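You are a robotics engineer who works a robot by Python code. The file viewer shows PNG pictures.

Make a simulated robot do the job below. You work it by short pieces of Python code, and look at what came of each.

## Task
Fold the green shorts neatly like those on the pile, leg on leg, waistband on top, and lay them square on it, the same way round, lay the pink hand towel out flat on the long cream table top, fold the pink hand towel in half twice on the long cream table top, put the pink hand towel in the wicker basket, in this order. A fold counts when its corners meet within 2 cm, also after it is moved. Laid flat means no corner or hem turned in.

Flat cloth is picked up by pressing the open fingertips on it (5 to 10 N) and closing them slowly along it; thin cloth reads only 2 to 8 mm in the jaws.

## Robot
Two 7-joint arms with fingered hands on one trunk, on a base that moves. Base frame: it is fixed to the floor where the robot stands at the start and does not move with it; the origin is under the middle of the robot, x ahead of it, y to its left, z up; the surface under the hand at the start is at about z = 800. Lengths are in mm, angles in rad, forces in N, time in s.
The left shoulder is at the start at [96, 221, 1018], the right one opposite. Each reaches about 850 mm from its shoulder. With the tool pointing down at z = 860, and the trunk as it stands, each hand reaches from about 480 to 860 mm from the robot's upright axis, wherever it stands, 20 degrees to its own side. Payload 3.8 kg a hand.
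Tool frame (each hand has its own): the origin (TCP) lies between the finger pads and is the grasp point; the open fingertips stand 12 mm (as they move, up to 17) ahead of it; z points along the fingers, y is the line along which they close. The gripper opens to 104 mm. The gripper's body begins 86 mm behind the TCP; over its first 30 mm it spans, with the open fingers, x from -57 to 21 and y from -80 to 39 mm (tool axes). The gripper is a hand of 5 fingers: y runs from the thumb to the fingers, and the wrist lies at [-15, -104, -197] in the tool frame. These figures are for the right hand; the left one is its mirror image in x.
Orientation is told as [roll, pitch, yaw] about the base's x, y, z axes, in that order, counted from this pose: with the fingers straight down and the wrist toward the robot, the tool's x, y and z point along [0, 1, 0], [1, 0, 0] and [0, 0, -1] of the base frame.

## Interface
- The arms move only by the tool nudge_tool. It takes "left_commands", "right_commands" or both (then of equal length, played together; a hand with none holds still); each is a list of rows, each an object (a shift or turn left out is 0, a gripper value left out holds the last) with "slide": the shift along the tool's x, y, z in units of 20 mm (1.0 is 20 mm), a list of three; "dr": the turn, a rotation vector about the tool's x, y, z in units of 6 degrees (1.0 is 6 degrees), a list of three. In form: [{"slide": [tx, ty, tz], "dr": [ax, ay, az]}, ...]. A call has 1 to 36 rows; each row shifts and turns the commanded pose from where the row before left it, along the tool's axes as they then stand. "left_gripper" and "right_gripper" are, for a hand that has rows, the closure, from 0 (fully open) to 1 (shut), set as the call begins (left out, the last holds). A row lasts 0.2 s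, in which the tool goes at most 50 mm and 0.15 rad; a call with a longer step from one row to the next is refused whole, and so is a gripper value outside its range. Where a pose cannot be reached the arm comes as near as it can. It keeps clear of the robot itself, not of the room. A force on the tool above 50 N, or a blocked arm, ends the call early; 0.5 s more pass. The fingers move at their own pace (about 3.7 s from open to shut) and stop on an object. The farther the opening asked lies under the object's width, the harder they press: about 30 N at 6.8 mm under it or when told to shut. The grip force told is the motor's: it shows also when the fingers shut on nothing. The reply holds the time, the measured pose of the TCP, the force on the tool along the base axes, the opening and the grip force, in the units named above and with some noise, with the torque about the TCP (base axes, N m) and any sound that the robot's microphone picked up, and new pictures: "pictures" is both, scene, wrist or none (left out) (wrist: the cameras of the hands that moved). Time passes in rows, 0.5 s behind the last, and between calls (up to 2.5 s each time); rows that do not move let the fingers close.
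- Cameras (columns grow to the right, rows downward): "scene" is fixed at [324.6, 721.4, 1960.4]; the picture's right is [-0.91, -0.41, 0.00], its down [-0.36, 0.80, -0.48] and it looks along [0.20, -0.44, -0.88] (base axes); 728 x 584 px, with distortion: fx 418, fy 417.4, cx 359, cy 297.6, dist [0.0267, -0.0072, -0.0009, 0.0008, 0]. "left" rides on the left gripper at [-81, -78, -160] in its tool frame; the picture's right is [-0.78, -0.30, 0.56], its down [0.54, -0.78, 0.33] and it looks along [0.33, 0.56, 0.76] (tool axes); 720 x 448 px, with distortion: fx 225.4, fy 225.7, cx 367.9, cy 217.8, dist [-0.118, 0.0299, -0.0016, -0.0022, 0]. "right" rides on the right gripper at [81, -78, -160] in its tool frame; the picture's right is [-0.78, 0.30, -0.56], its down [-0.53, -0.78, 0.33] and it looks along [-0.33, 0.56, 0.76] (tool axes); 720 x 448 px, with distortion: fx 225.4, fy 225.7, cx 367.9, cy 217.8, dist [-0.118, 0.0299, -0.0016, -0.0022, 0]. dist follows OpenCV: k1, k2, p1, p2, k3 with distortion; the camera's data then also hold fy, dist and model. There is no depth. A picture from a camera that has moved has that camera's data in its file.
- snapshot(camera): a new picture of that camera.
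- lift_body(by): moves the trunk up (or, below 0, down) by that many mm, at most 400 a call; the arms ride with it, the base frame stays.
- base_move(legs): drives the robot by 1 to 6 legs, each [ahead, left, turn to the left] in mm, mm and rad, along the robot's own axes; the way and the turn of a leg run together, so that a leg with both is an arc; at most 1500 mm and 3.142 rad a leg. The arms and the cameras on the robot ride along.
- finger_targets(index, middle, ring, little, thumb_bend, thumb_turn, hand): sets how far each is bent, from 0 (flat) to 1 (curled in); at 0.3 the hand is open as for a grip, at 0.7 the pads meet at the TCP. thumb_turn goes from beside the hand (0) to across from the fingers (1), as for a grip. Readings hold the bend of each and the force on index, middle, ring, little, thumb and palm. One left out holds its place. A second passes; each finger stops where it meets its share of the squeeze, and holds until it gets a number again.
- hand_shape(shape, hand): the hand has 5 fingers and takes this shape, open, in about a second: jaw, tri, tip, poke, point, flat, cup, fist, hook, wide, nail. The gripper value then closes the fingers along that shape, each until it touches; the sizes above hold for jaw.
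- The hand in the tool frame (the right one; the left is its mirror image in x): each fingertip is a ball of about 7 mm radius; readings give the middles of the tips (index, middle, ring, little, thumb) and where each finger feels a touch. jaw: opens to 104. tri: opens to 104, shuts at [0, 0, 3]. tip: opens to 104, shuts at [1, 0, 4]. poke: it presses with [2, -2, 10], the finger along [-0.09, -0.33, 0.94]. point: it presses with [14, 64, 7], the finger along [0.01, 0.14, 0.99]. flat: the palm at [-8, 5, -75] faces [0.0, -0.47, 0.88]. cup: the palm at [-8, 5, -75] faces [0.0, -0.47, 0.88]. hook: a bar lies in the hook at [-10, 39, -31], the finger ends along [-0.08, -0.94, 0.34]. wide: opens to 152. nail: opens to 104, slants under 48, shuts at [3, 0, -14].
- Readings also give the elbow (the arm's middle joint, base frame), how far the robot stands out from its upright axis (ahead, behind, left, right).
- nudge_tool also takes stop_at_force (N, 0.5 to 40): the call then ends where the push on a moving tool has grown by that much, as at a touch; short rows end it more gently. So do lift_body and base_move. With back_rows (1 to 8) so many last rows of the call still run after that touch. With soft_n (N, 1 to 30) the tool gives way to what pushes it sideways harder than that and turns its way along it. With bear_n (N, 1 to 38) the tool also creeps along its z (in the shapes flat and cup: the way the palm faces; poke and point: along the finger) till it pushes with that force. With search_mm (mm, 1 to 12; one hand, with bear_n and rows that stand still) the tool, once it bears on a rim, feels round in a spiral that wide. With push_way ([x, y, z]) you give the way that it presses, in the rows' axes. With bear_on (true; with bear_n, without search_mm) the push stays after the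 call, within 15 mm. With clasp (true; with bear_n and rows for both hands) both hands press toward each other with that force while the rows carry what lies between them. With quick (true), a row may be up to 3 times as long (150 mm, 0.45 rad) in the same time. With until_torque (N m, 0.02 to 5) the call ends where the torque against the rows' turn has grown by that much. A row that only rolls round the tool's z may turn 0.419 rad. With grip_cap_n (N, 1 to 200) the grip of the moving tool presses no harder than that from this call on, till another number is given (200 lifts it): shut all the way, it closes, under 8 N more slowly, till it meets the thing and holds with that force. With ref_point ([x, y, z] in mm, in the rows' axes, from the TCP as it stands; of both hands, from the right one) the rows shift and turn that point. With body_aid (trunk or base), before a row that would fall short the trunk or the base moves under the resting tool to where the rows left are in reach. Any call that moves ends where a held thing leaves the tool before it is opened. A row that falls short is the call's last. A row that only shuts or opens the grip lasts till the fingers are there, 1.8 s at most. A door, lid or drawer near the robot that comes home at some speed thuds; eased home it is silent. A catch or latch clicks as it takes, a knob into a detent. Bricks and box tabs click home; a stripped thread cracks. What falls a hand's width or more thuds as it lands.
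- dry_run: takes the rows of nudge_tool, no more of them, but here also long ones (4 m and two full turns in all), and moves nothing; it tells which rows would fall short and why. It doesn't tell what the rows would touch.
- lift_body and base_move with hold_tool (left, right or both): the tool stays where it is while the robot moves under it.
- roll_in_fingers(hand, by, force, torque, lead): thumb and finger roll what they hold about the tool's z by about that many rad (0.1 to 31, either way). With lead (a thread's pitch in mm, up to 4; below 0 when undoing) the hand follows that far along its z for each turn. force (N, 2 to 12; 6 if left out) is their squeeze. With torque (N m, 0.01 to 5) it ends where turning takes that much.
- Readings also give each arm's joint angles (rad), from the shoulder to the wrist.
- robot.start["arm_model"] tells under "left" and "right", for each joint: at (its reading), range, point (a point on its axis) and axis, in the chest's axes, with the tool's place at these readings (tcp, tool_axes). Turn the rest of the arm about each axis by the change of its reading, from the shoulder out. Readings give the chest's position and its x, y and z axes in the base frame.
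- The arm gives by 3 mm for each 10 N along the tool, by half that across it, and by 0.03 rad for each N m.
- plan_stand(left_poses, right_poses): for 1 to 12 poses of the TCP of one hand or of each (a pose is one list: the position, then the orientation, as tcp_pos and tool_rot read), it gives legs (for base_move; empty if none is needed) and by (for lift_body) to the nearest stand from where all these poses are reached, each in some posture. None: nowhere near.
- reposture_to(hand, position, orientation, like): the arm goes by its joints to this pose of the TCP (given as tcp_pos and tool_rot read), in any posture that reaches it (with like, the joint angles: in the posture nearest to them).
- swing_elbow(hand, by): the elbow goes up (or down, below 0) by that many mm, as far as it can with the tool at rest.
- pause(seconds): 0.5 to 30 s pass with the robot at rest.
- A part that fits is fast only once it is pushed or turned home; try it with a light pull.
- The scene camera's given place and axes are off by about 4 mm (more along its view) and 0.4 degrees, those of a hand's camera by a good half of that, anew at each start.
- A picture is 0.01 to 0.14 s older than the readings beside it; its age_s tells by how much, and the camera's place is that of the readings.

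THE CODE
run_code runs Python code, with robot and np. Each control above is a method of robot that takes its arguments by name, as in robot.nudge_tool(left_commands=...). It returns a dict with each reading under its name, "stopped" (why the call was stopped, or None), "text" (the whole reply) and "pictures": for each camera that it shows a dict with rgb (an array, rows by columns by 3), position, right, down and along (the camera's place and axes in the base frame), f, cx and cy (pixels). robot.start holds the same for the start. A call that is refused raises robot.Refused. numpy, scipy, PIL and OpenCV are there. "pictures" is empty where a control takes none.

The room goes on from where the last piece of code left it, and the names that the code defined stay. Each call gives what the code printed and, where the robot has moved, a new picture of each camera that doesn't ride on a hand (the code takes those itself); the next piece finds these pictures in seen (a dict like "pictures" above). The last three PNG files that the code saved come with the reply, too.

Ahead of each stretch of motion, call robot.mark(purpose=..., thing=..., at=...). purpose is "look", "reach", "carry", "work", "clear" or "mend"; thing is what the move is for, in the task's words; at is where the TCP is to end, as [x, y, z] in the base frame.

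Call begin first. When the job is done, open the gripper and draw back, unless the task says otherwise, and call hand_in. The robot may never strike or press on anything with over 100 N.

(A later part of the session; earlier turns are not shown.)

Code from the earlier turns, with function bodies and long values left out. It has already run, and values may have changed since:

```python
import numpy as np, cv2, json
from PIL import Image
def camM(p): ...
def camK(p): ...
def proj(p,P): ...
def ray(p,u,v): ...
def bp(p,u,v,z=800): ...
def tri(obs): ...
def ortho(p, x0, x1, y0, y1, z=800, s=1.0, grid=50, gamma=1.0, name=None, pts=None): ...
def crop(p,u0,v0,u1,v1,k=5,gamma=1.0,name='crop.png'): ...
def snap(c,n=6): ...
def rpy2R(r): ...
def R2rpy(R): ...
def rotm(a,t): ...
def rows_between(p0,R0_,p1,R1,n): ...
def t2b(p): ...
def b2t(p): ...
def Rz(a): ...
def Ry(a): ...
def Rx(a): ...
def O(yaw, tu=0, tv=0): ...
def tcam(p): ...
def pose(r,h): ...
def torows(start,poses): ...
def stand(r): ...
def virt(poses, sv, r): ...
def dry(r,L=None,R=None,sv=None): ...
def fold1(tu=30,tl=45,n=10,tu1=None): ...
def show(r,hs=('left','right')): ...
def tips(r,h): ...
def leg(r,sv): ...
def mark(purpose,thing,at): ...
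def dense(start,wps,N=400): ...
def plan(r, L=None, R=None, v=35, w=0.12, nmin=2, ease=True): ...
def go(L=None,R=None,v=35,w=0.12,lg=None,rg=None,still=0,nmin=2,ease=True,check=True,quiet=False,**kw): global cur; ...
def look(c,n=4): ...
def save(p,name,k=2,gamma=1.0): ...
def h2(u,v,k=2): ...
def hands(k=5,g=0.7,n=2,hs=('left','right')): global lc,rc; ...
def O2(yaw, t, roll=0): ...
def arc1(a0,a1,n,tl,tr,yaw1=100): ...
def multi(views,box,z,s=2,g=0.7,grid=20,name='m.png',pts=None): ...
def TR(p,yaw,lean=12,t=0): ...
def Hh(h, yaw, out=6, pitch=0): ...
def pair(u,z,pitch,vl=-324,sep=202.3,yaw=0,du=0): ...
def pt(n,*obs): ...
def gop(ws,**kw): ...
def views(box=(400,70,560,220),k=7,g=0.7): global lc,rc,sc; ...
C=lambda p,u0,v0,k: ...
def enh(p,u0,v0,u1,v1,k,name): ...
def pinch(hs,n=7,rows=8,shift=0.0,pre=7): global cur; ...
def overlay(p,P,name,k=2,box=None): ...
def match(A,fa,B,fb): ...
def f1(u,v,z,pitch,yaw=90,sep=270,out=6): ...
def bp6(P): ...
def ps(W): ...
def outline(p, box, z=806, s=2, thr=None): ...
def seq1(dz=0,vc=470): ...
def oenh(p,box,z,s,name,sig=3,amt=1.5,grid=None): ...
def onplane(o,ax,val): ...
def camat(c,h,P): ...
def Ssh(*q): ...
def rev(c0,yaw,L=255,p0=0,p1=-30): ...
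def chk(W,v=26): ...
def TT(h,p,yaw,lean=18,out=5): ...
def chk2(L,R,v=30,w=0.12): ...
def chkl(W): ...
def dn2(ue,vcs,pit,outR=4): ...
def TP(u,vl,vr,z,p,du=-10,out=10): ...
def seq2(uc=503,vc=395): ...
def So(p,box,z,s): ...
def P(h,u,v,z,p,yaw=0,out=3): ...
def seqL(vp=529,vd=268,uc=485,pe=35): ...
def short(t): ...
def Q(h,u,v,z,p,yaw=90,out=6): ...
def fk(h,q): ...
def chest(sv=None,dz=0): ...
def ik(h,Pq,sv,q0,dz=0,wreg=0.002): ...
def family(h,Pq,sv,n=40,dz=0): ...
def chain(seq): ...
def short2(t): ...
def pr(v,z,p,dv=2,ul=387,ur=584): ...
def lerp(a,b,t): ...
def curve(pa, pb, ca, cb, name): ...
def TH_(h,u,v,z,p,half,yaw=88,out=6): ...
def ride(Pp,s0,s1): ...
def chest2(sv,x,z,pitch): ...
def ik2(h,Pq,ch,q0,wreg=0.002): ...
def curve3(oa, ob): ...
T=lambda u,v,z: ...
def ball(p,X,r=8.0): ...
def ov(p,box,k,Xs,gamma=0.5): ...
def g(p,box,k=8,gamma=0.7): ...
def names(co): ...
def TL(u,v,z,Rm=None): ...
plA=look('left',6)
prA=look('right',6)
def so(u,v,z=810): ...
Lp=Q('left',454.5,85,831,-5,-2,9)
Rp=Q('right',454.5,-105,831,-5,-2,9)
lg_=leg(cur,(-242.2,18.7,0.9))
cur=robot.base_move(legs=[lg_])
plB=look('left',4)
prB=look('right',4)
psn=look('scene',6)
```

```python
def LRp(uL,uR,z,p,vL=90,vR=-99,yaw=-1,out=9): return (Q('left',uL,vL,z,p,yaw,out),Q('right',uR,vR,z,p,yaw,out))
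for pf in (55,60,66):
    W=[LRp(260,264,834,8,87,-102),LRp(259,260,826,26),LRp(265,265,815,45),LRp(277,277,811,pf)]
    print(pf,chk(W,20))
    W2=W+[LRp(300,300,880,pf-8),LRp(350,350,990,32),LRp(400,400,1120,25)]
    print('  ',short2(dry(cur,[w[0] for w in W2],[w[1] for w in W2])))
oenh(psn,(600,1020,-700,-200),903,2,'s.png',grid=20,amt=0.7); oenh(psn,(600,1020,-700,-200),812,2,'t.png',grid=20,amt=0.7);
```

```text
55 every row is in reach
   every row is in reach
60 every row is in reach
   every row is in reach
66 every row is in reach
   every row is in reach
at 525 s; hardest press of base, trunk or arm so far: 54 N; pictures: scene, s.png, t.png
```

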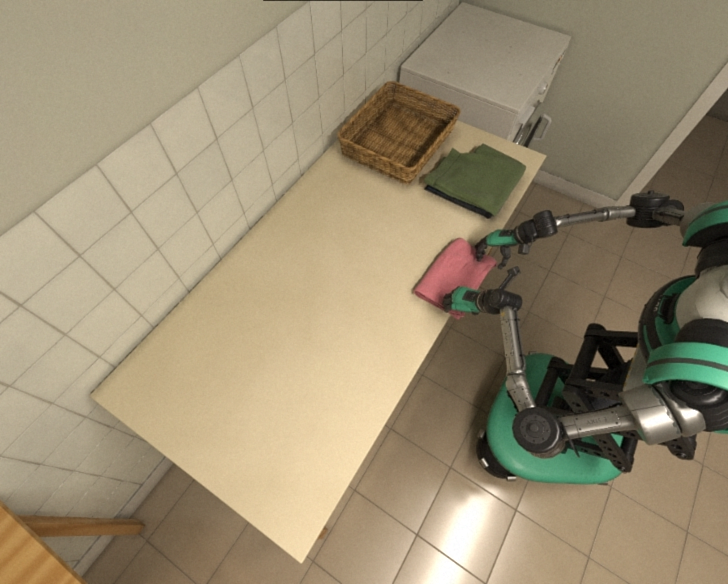

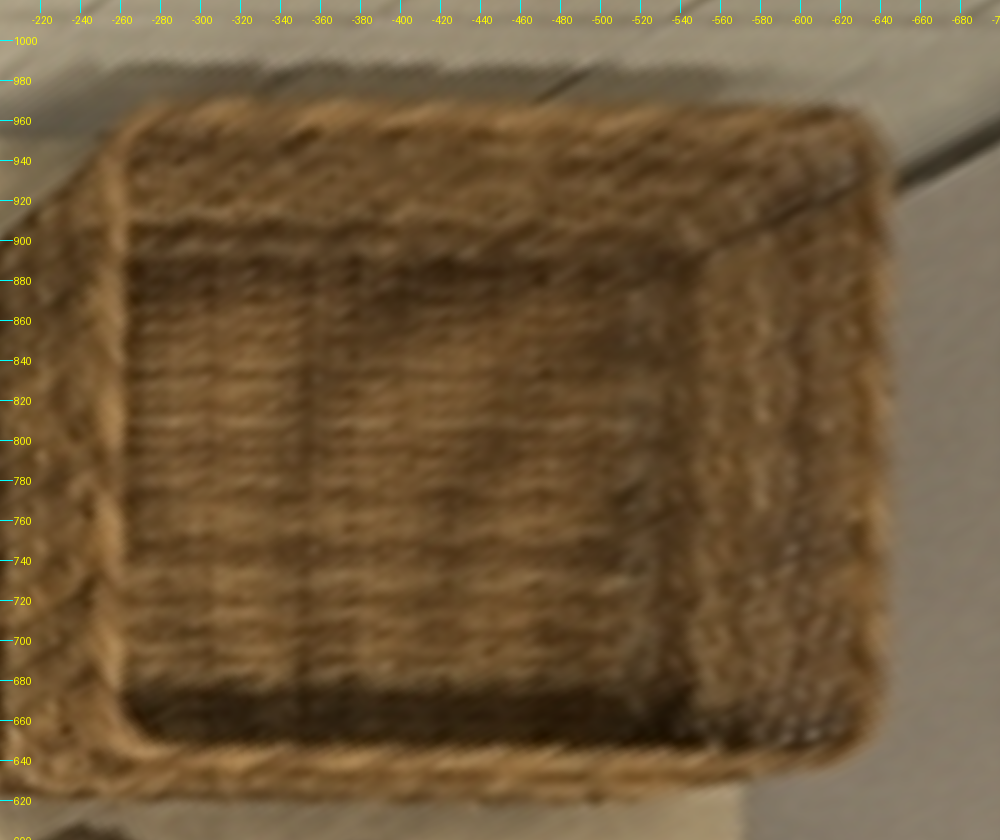

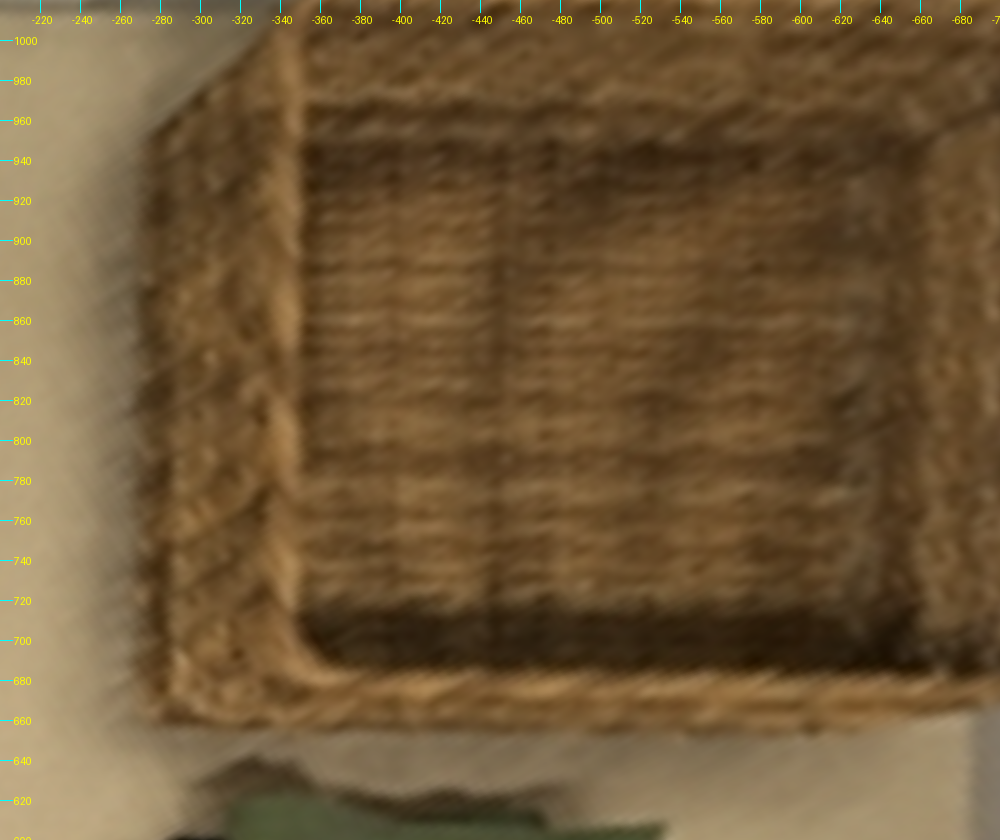

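```python
W=[LRp(260,263,835,8,87,-102),LRp(257,257,827,27),LRp(262,262,814,47),LRp(277,277,811,62)]
print(chk(W,14))
mark('reach','pink hand towel',W[-1][0][0])
go(L=[w[0] for w in W],R=[w[1] for w in W],v=12,w=0.075,still=2)
for h in('left','right'): print(tips(cur,h).round(1))
plC=look('left',4); prC=look('right',4); psn=look('scene',6)
Image.fromarray(plC['rgb']).resize((1440,896),Image.BICUBIC).save('l.png'); Image.fromarray(prC['rgb']).resize((1440,896),Image.BICUBIC).save('r.png')
oenh(psn,(200,460,-200,160),810,3.5,'s.png',grid=20);
```

```text
every row is in reach
t 528.7 stopped None stand [-239.5   18.8    1. ] chest z 1188.5
  left p [277.5  89.6 811.1] z [ 0.88 -0.09 -0.47] y [0.48 0.13 0.87] F [-0.6  0.8 -0.5] w 54.2 g 0.1 ff [0.0, 0.1, 0.0, 0.0, 0.0, 0.0] elb [-77. 374. 956.]
  right p [277.2 -98.5 811.3] z [ 0.88  0.06 -0.46] y [ 0.47 -0.15  0.87] F [-0.3  0.1  0.1] w 54.2 g 0.0 ff [0.0, 0.1, 0.0, 0.1, 0.0, 0.0] elb [-146. -341.  931.]
  > left_mean force: [-0.29, 1.04, -0.46]
  > right_mean force: [-0.3, 0.07, 0.25]
  > left joints allow a turn about the tool's z of: [2.618, -2.269]
  > right joints allow a turn about the tool's z of: [2.094, -5.585]
  > hardest press of base, trunk or arm so far: 54 N
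  > stops so far: 1
[[297.2  87.4 839.6]
 [297.5 104.7 837.5]
 [295.  121.1 837.2]
 [285.5 138.  842.3]
 [263.8  84.9 778.7]]
[[ 297.3  -97.6  839.9]
 [ 296.6 -114.2  837.3]
 [ 292.9 -130.7  835.3]
 [ 282.3 -146.3  841.5]
 [ 264.1  -93.5  779.6]]
at 529 s; hardest press of base, trunk or arm so far: 54 N; pictures: scene, l.png, r.png, s.png
```

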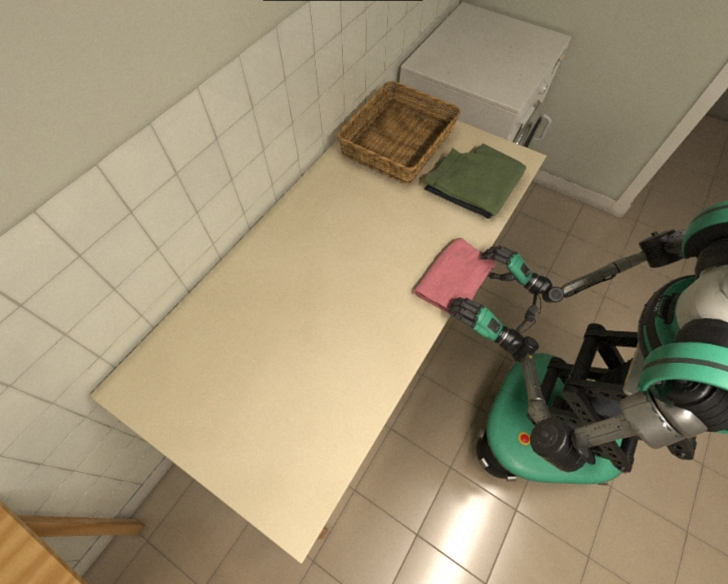

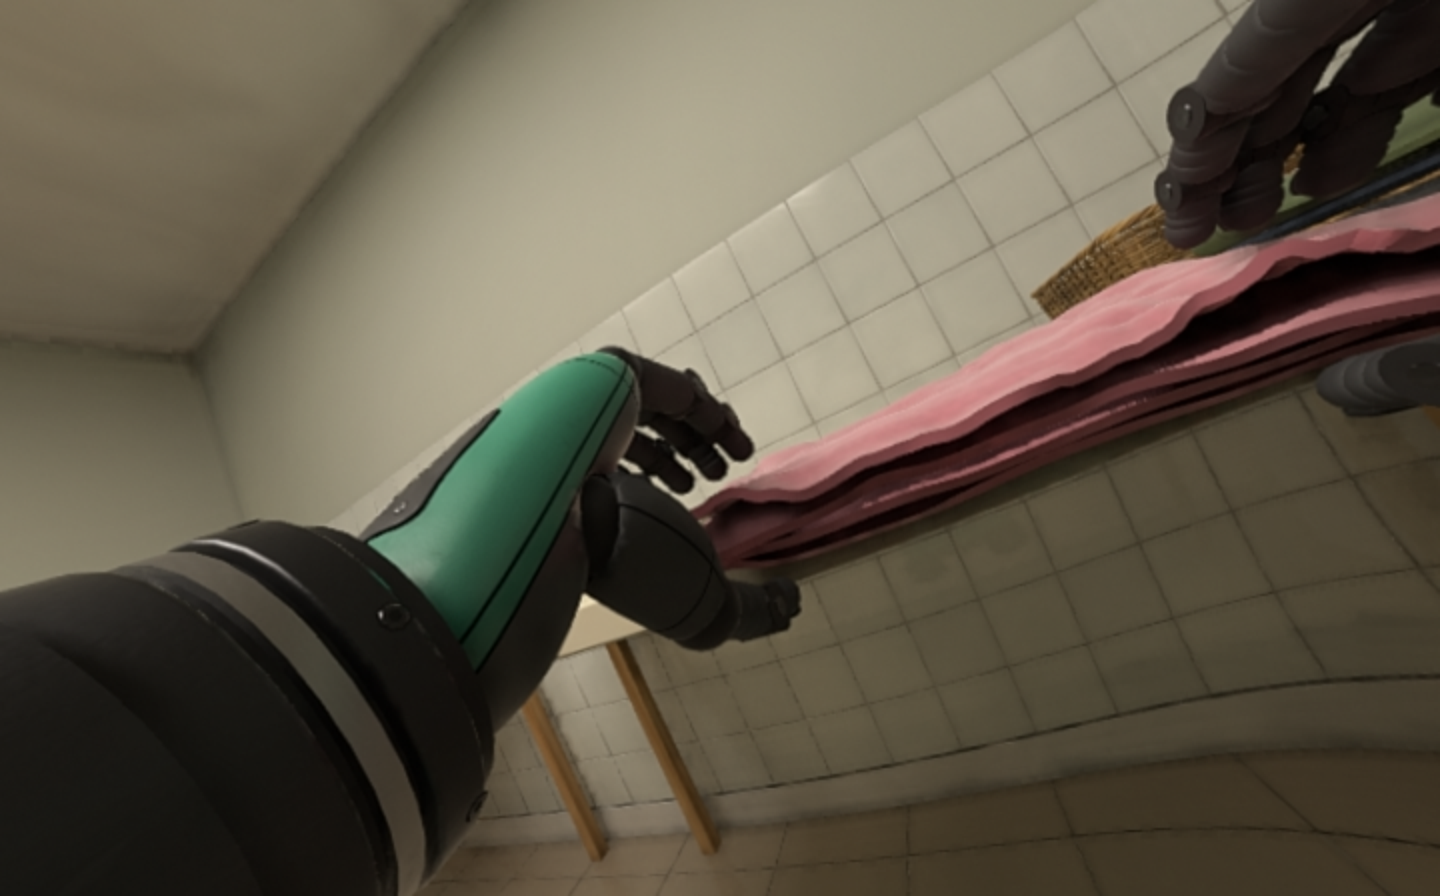

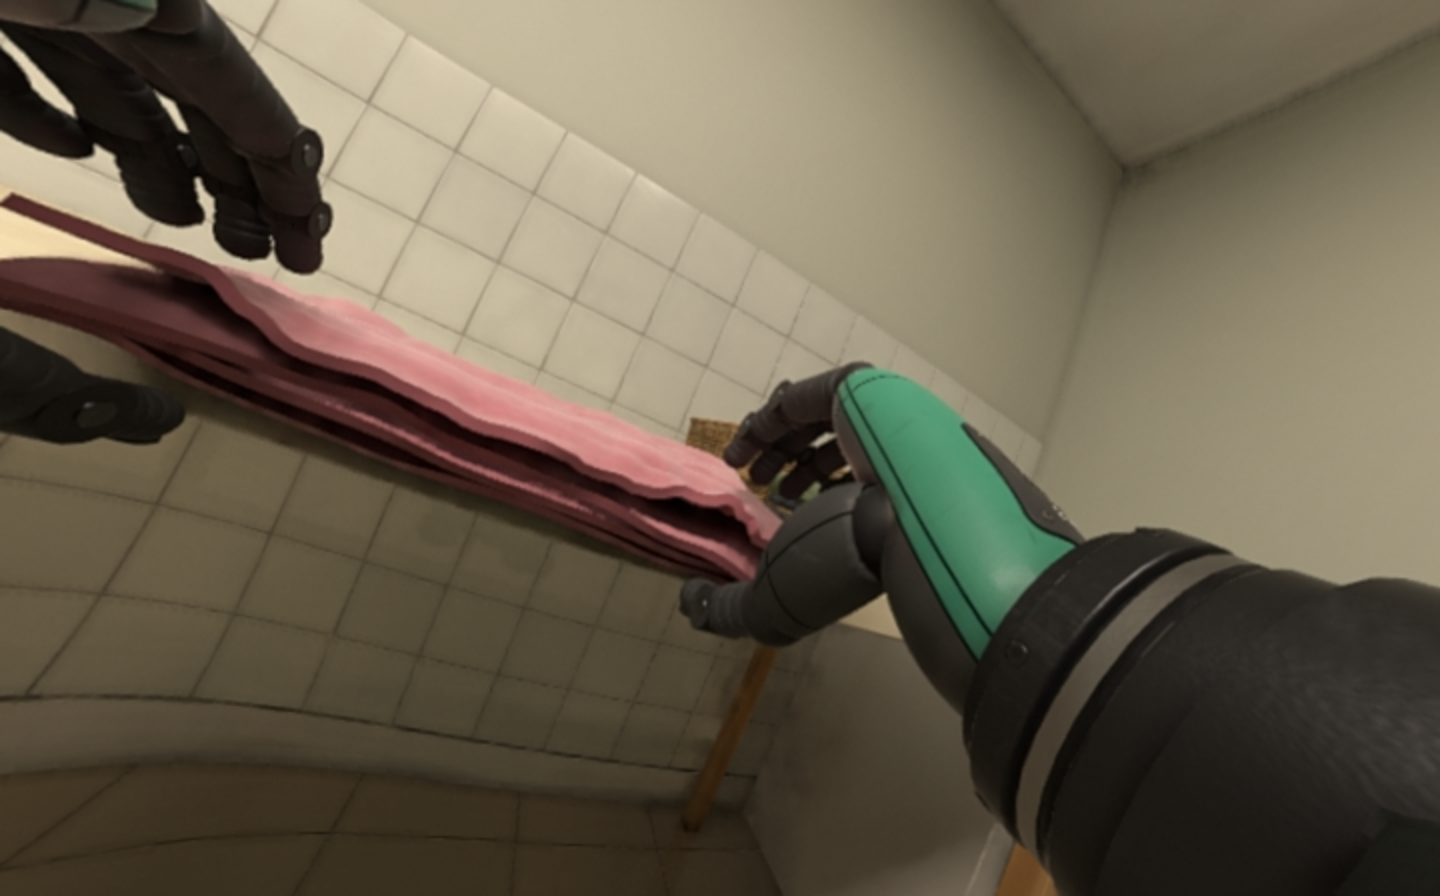

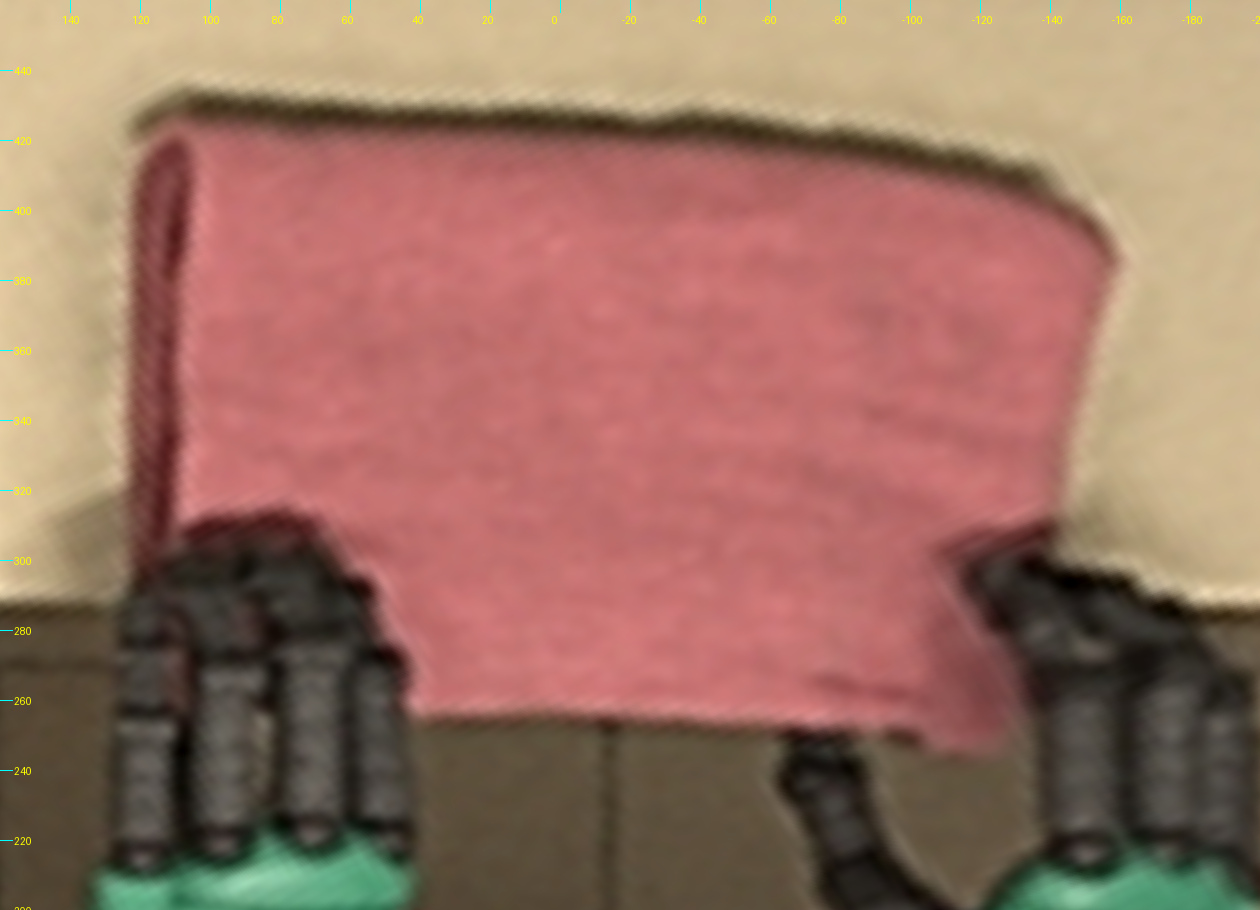

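```python
mark('reach','pink hand towel',pose(cur,'left')[0])
cur=robot.nudge_tool(left_commands=[{}]*11,right_commands=[{}]*11,left_gripper=1,right_gripper=1,grip_cap_n=15)
show(cur)
for h in('left','right'): print(tips(cur,h).round(1))
plC=look('left',4); prC=look('right',4)
Image.fromarray(plC['rgb']).resize((1440,896),Image.BICUBIC).save('l.png'); Image.fromarray(prC['rgb']).resize((1440,896),Image.BICUBIC).save('r.png')
```

```text
t 533.8 stopped None stand [-239.5   18.8    1. ] chest z 1188.7
  left p [276.7  90.1 815. ] z [ 0.89 -0.09 -0.45] y [0.46 0.13 0.88] F [0.6 1.  6.3] w 0.0 g 15.2 ff [0.1, 0.1, 0.0, 0.0, 0.1, 0.0] elb [-76. 374. 956.]
  right p [275.8 -98.2 814.2] z [ 0.89  0.06 -0.46] y [ 0.46 -0.15  0.87] F [-2.5  1.9  6.1] w 1.2 g 15.2 ff [0.1, 0.0, 0.0, 0.0, 0.1, 0.1] elb [-146. -341.  931.]
  > left_mean force: [0.35, 1.22, 4.38]
  > right_mean force: [-1.03, 0.49, 3.51]
  > left joints allow a turn about the tool's z of: [2.618, -2.269]
  > right joints allow a turn about the tool's z of: [2.094, -5.585]
  > hardest press of base, trunk or arm so far: 54 N
  > stops so far: 1
[[285.9  83.9 820.1]
 [286.6 101.6 818.6]
 [279.4 118.2 813.2]
 [268.4 133.5 816.6]
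 [272.8  87.5 801.4]]
[[ 283.2  -92.1  818.1]
 [ 283.1 -110.2  817.9]
 [ 277.1 -126.6  814.1]
 [ 264.2 -141.8  813.9]
 [ 270.5  -94.9  799. ]]
at 534 s; hardest press of base, trunk or arm so far: 54 N; pictures: scene, l.png, r.png
```

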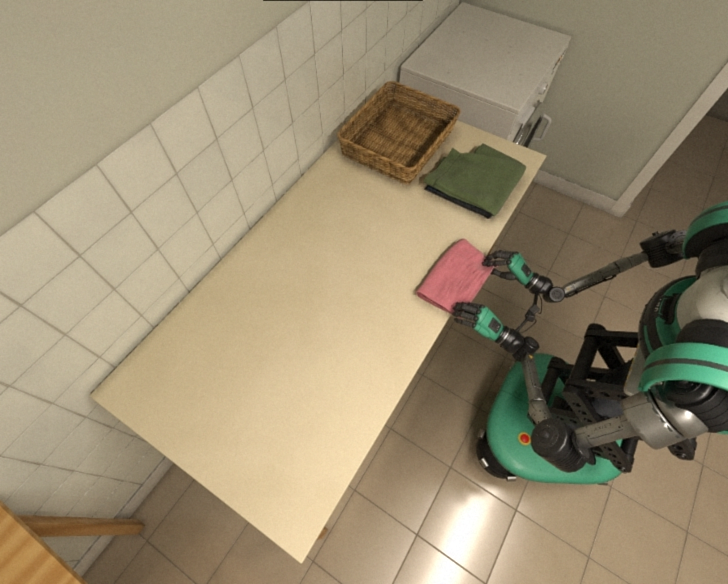

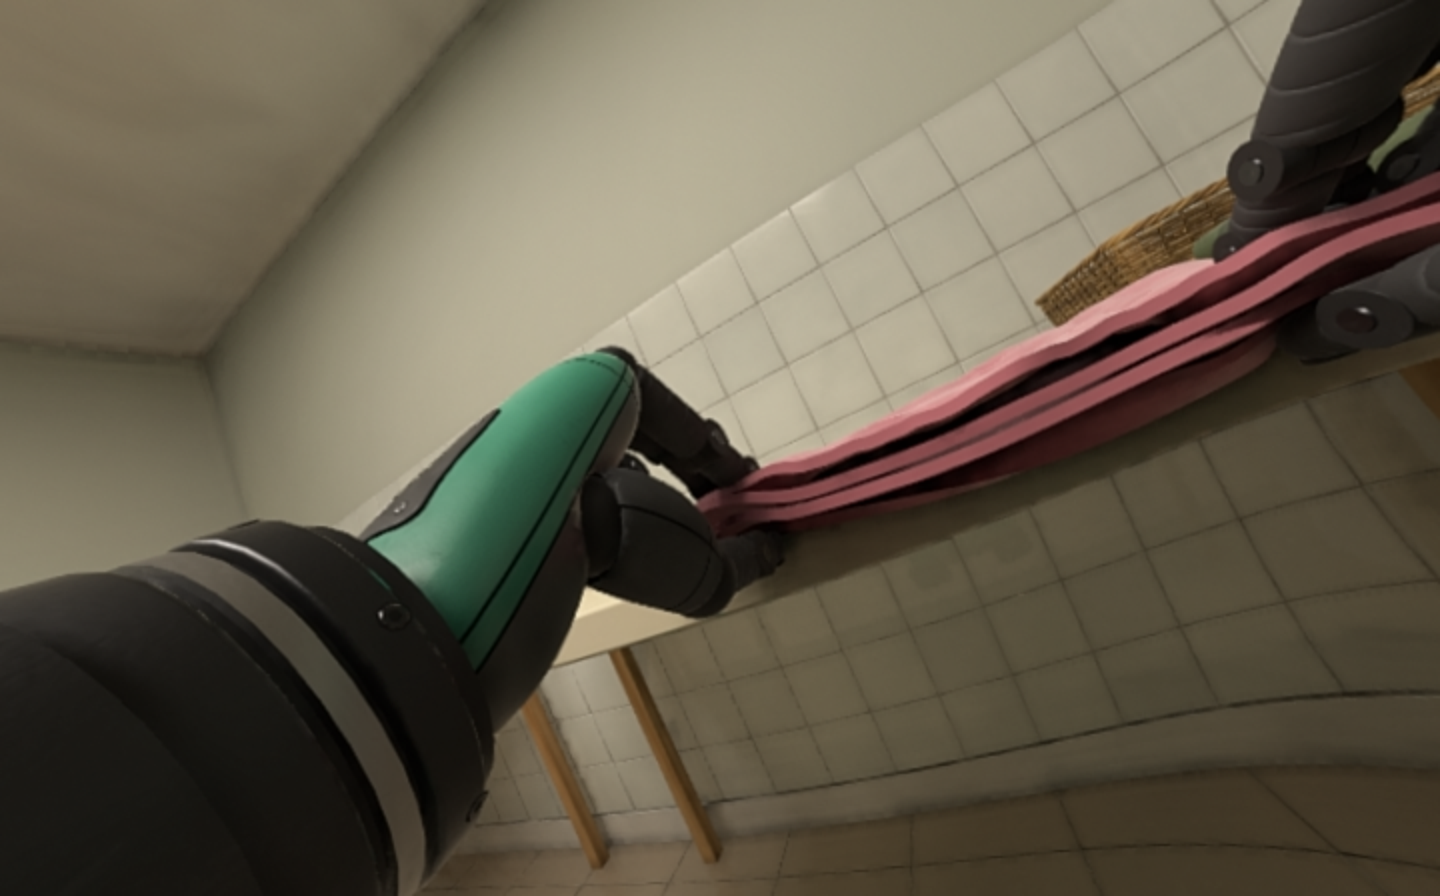

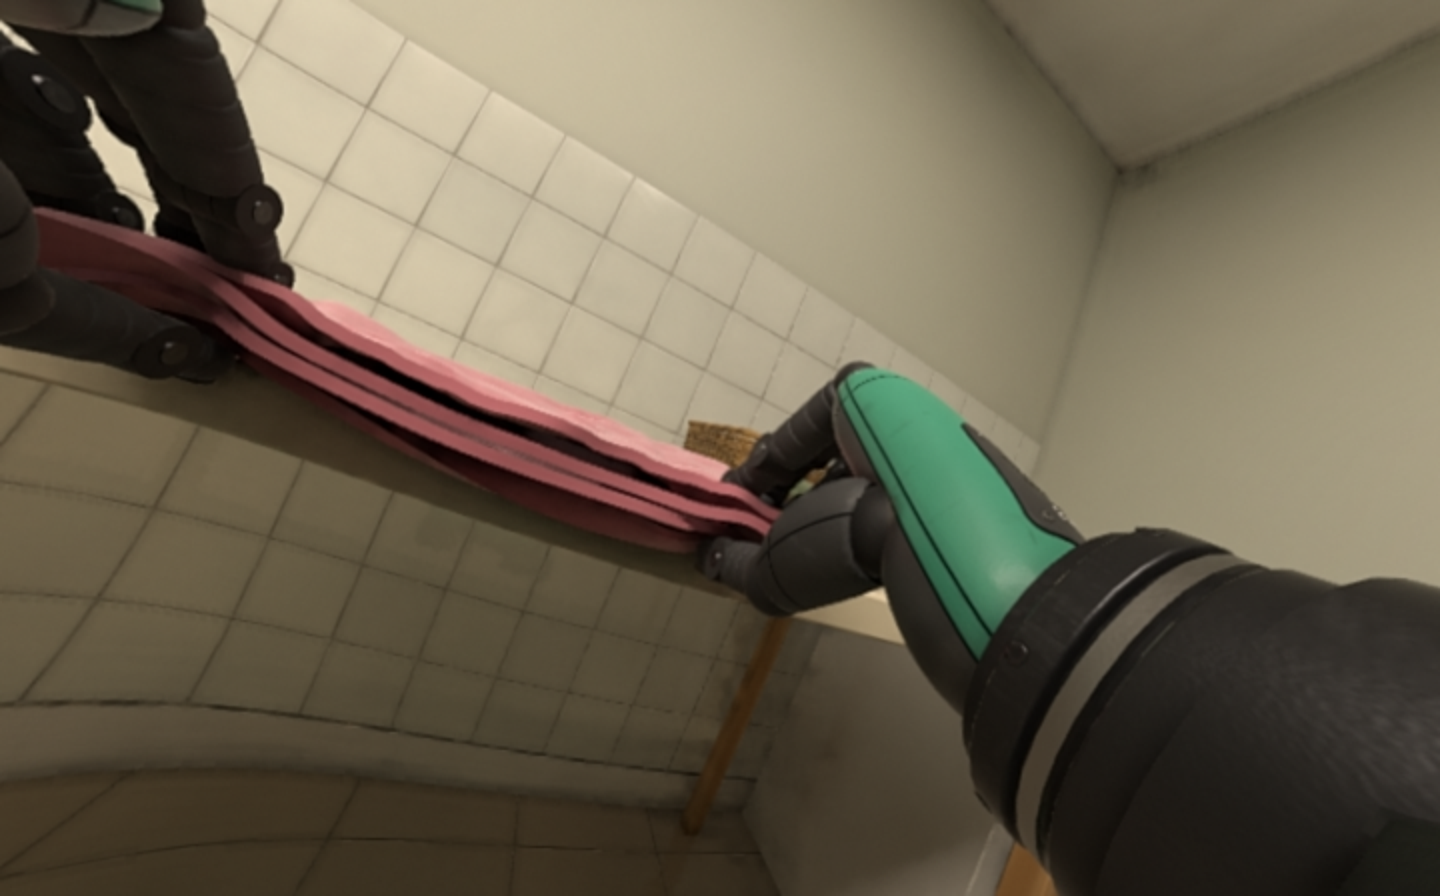

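```python
plC=look('left',10); prC=look('right',10); psn=look('scene',6)
def cg(p,box,k,gamma):
    u0,v0,u1,v1=box
    im=(255*np.clip(p['rgb'][v0:v1,u0:u1]/200.,0,1)**gamma).astype(np.uint8)
    return np.array(Image.fromarray(im).resize(((u1-u0)*k,(v1-v0)*k),Image.BICUBIC))
Image.fromarray(np.vstack([cg(plC,(520,90,720,230),7,0.45)])).save('a.png')
Image.fromarray(np.vstack([cg(prC,(0,90,200,230),7,0.45)])).save('b.png')
Image.fromarray(np.vstack([cg(plC,(335,220,475,290),10,0.45),cg(prC,(270,225,410,295),10,0.45)])).save('c.png')
```

```text
at 534 s; hardest press of base, trunk or arm so far: 54 N; pictures: a.png, b.png, c.png
```

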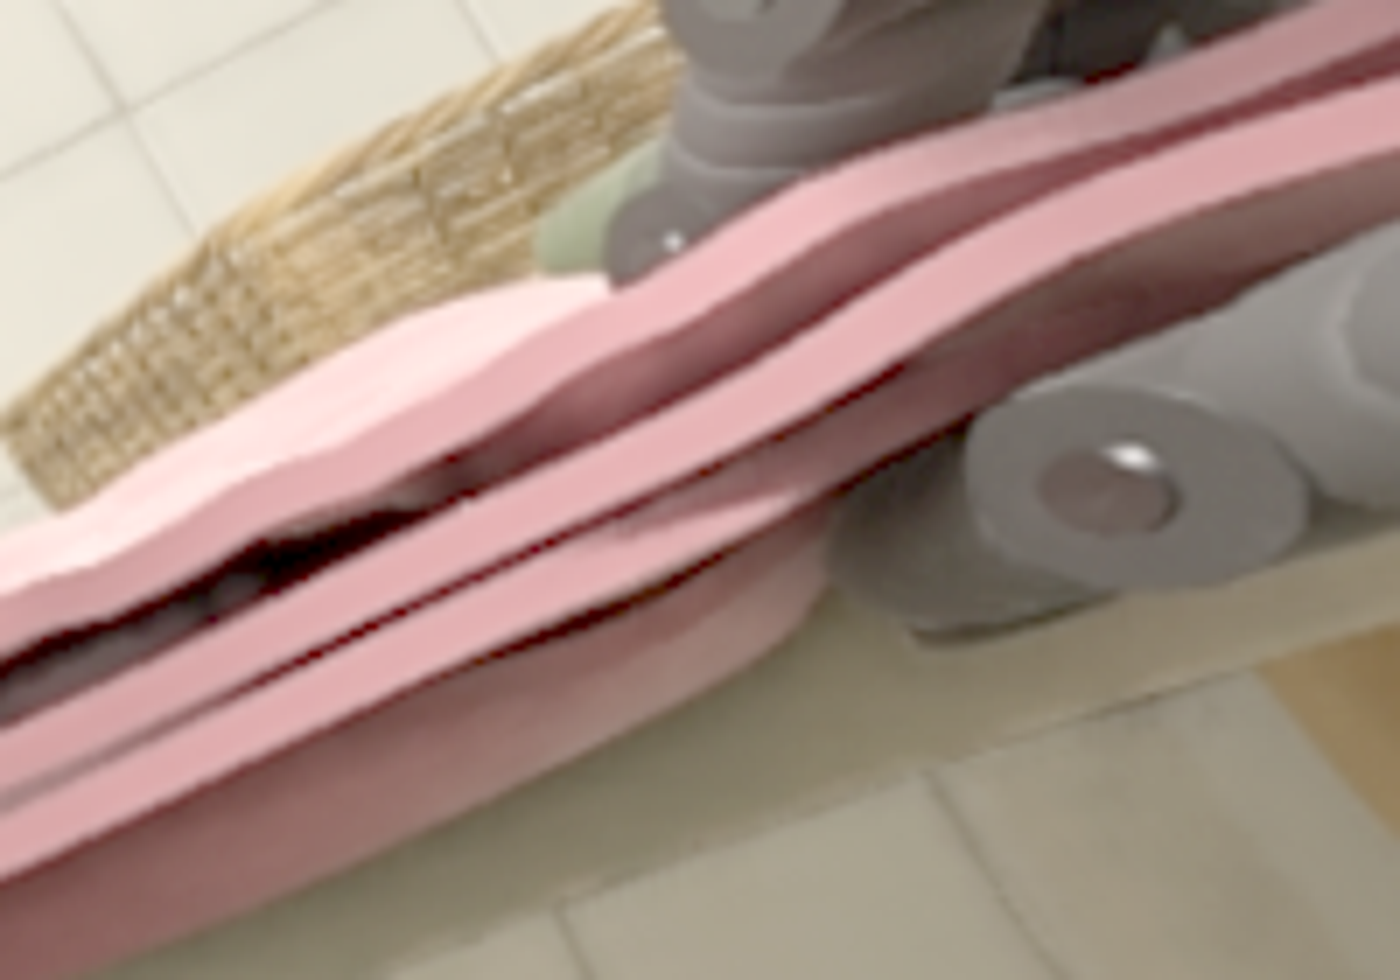

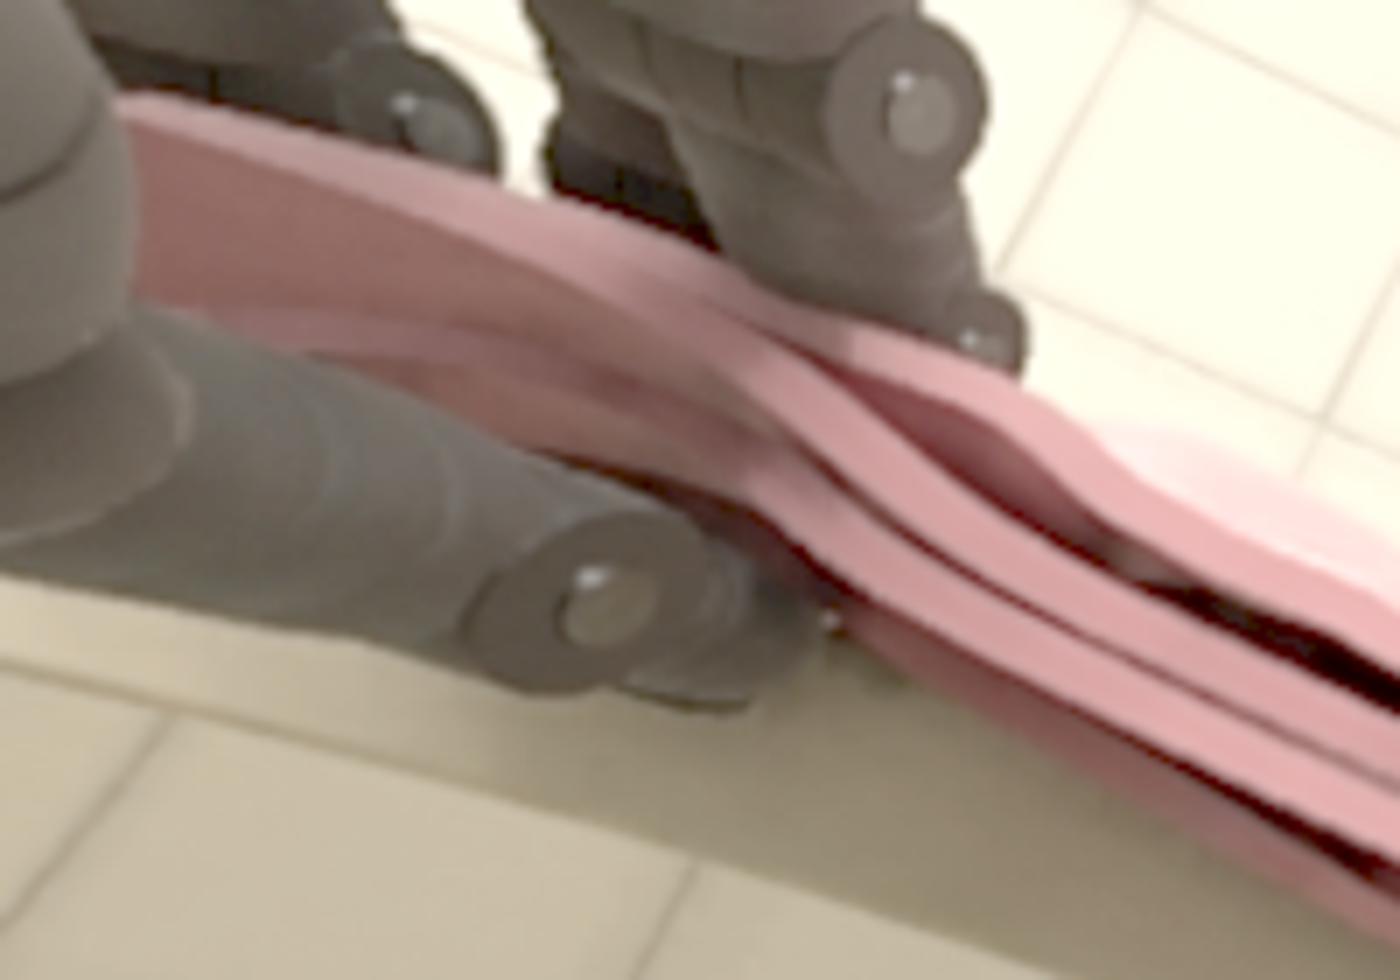

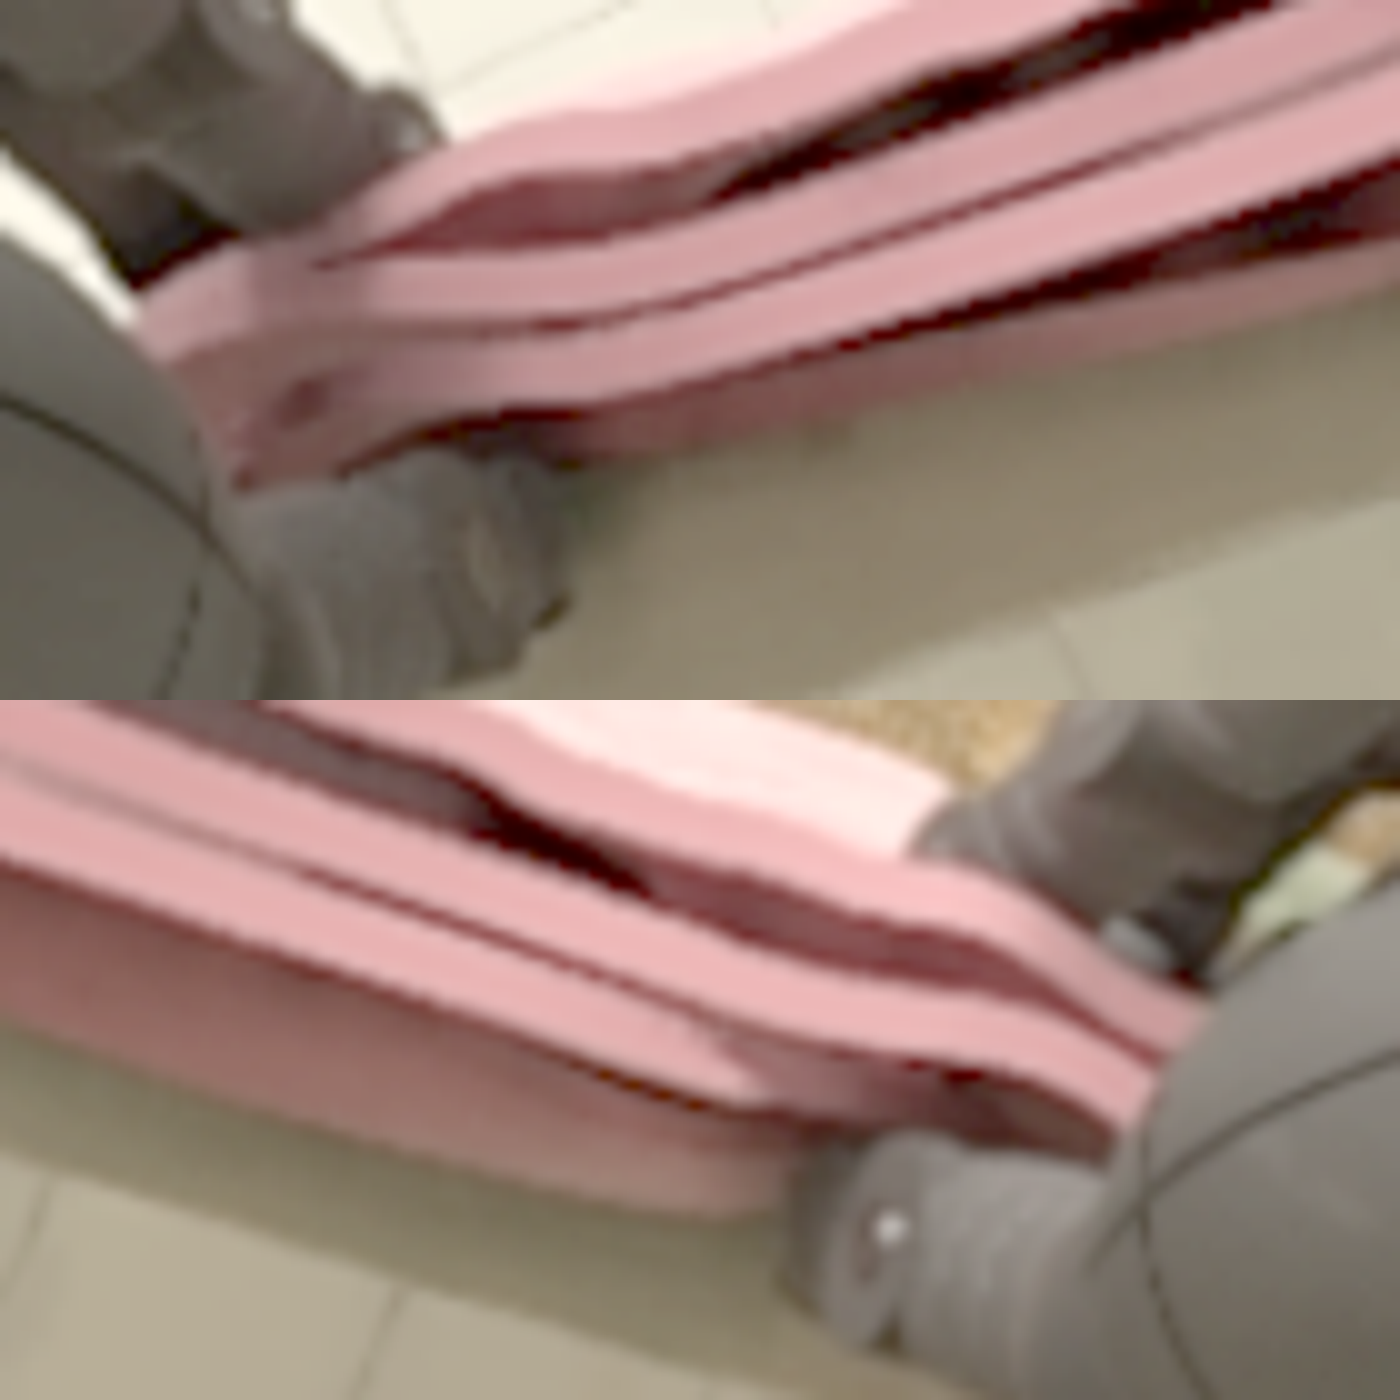

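```python
for h in('left','right'): print(cur[h+'_fingertips'],cur[h+'_touch'] if h+'_touch' in cur else None)
W=[LRp(277,277,828,65),LRp(281,281,846,72)]
print(chk(W,8))
mark('carry','pink hand towel',W[-1][0][0])
go(L=[w[0] for w in W],R=[w[1] for w in W],v=8,w=0.05,still=2)
for h in('left','right'): print(cur[h+'_fingertips'])
plD=look('left',10); prD=look('right',10)
Image.fromarray(cg(plD,(480,90,720,260),6,0.45)).save('a.png')
Image.fromarray(cg(prD,(0,90,240,260),6,0.45)).save('b.png')
Image.fromarray(np.vstack([cg(plD,(335,220,535,320),7,0.45),cg(prD,(210,225,410,325),7,0.45)])).save('c.png')
```

```text
[[-6.8, 7.9, 6.4], [11.0, 9.2, 6.0], [28.0, 3.2, 0.6], [42.4, 3.0, -12.0], [-0.6, -14.1, 2.9]] None
[[6.8, 5.9, 5.1], [-11.1, 8.4, 4.1], [-28.0, 4.9, -0.4], [-43.3, 1.0, -12.6], [0.7, -16.2, 2.5]] None
every row is in reach
t 536.5 stopped None stand [-239.5   18.8    1. ] chest z 1188.6
  left p [282.2  89.5 842.2] z [ 0.95 -0.07 -0.32] y [0.32 0.14 0.94] F [-0.1 -0.4 -1. ] w 0.0 g 14.9 ff [0.0, 0.0, 0.1, 0.0, 0.0, 0.1] elb [-73. 365. 953.]
  right p [282.7 -99.6 842.9] z [ 0.95  0.03 -0.32] y [ 0.32 -0.15  0.94] F [-0.6  1.4 -0.3] w 0.0 g 15.0 ff [0.0, 0.0, 0.0, 0.0, 0.0, 0.1] elb [-139. -336.  930.]
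  > left_mean force: [-0.51, -0.27, -0.69]
  > right_mean force: [-0.17, 1.41, -0.24]
  > left joints allow a turn about the tool's z of: [5.411, -1.92]
  > right joints allow a turn about the tool's z of: [2.094, -1.571]
  > hardest press of base, trunk or arm so far: 54 N
  > stops so far: 1
[[-6.8, 7.9, 6.4], [11.0, 9.2, 6.0], [27.5, 0.4, -0.3], [42.4, 3.0, -12.0], [-0.9, -14.1, 2.3]]
[[4.8, 7.3, 6.1], [-10.7, 9.7, 5.5], [-28.4, 4.1, -0.1], [-43.3, 1.0, -12.6], [0.1, -15.1, 4.4]]
at 536 s; hardest press of base, trunk or arm so far: 54 N; pictures: scene, a.png, b.png, c.png
```

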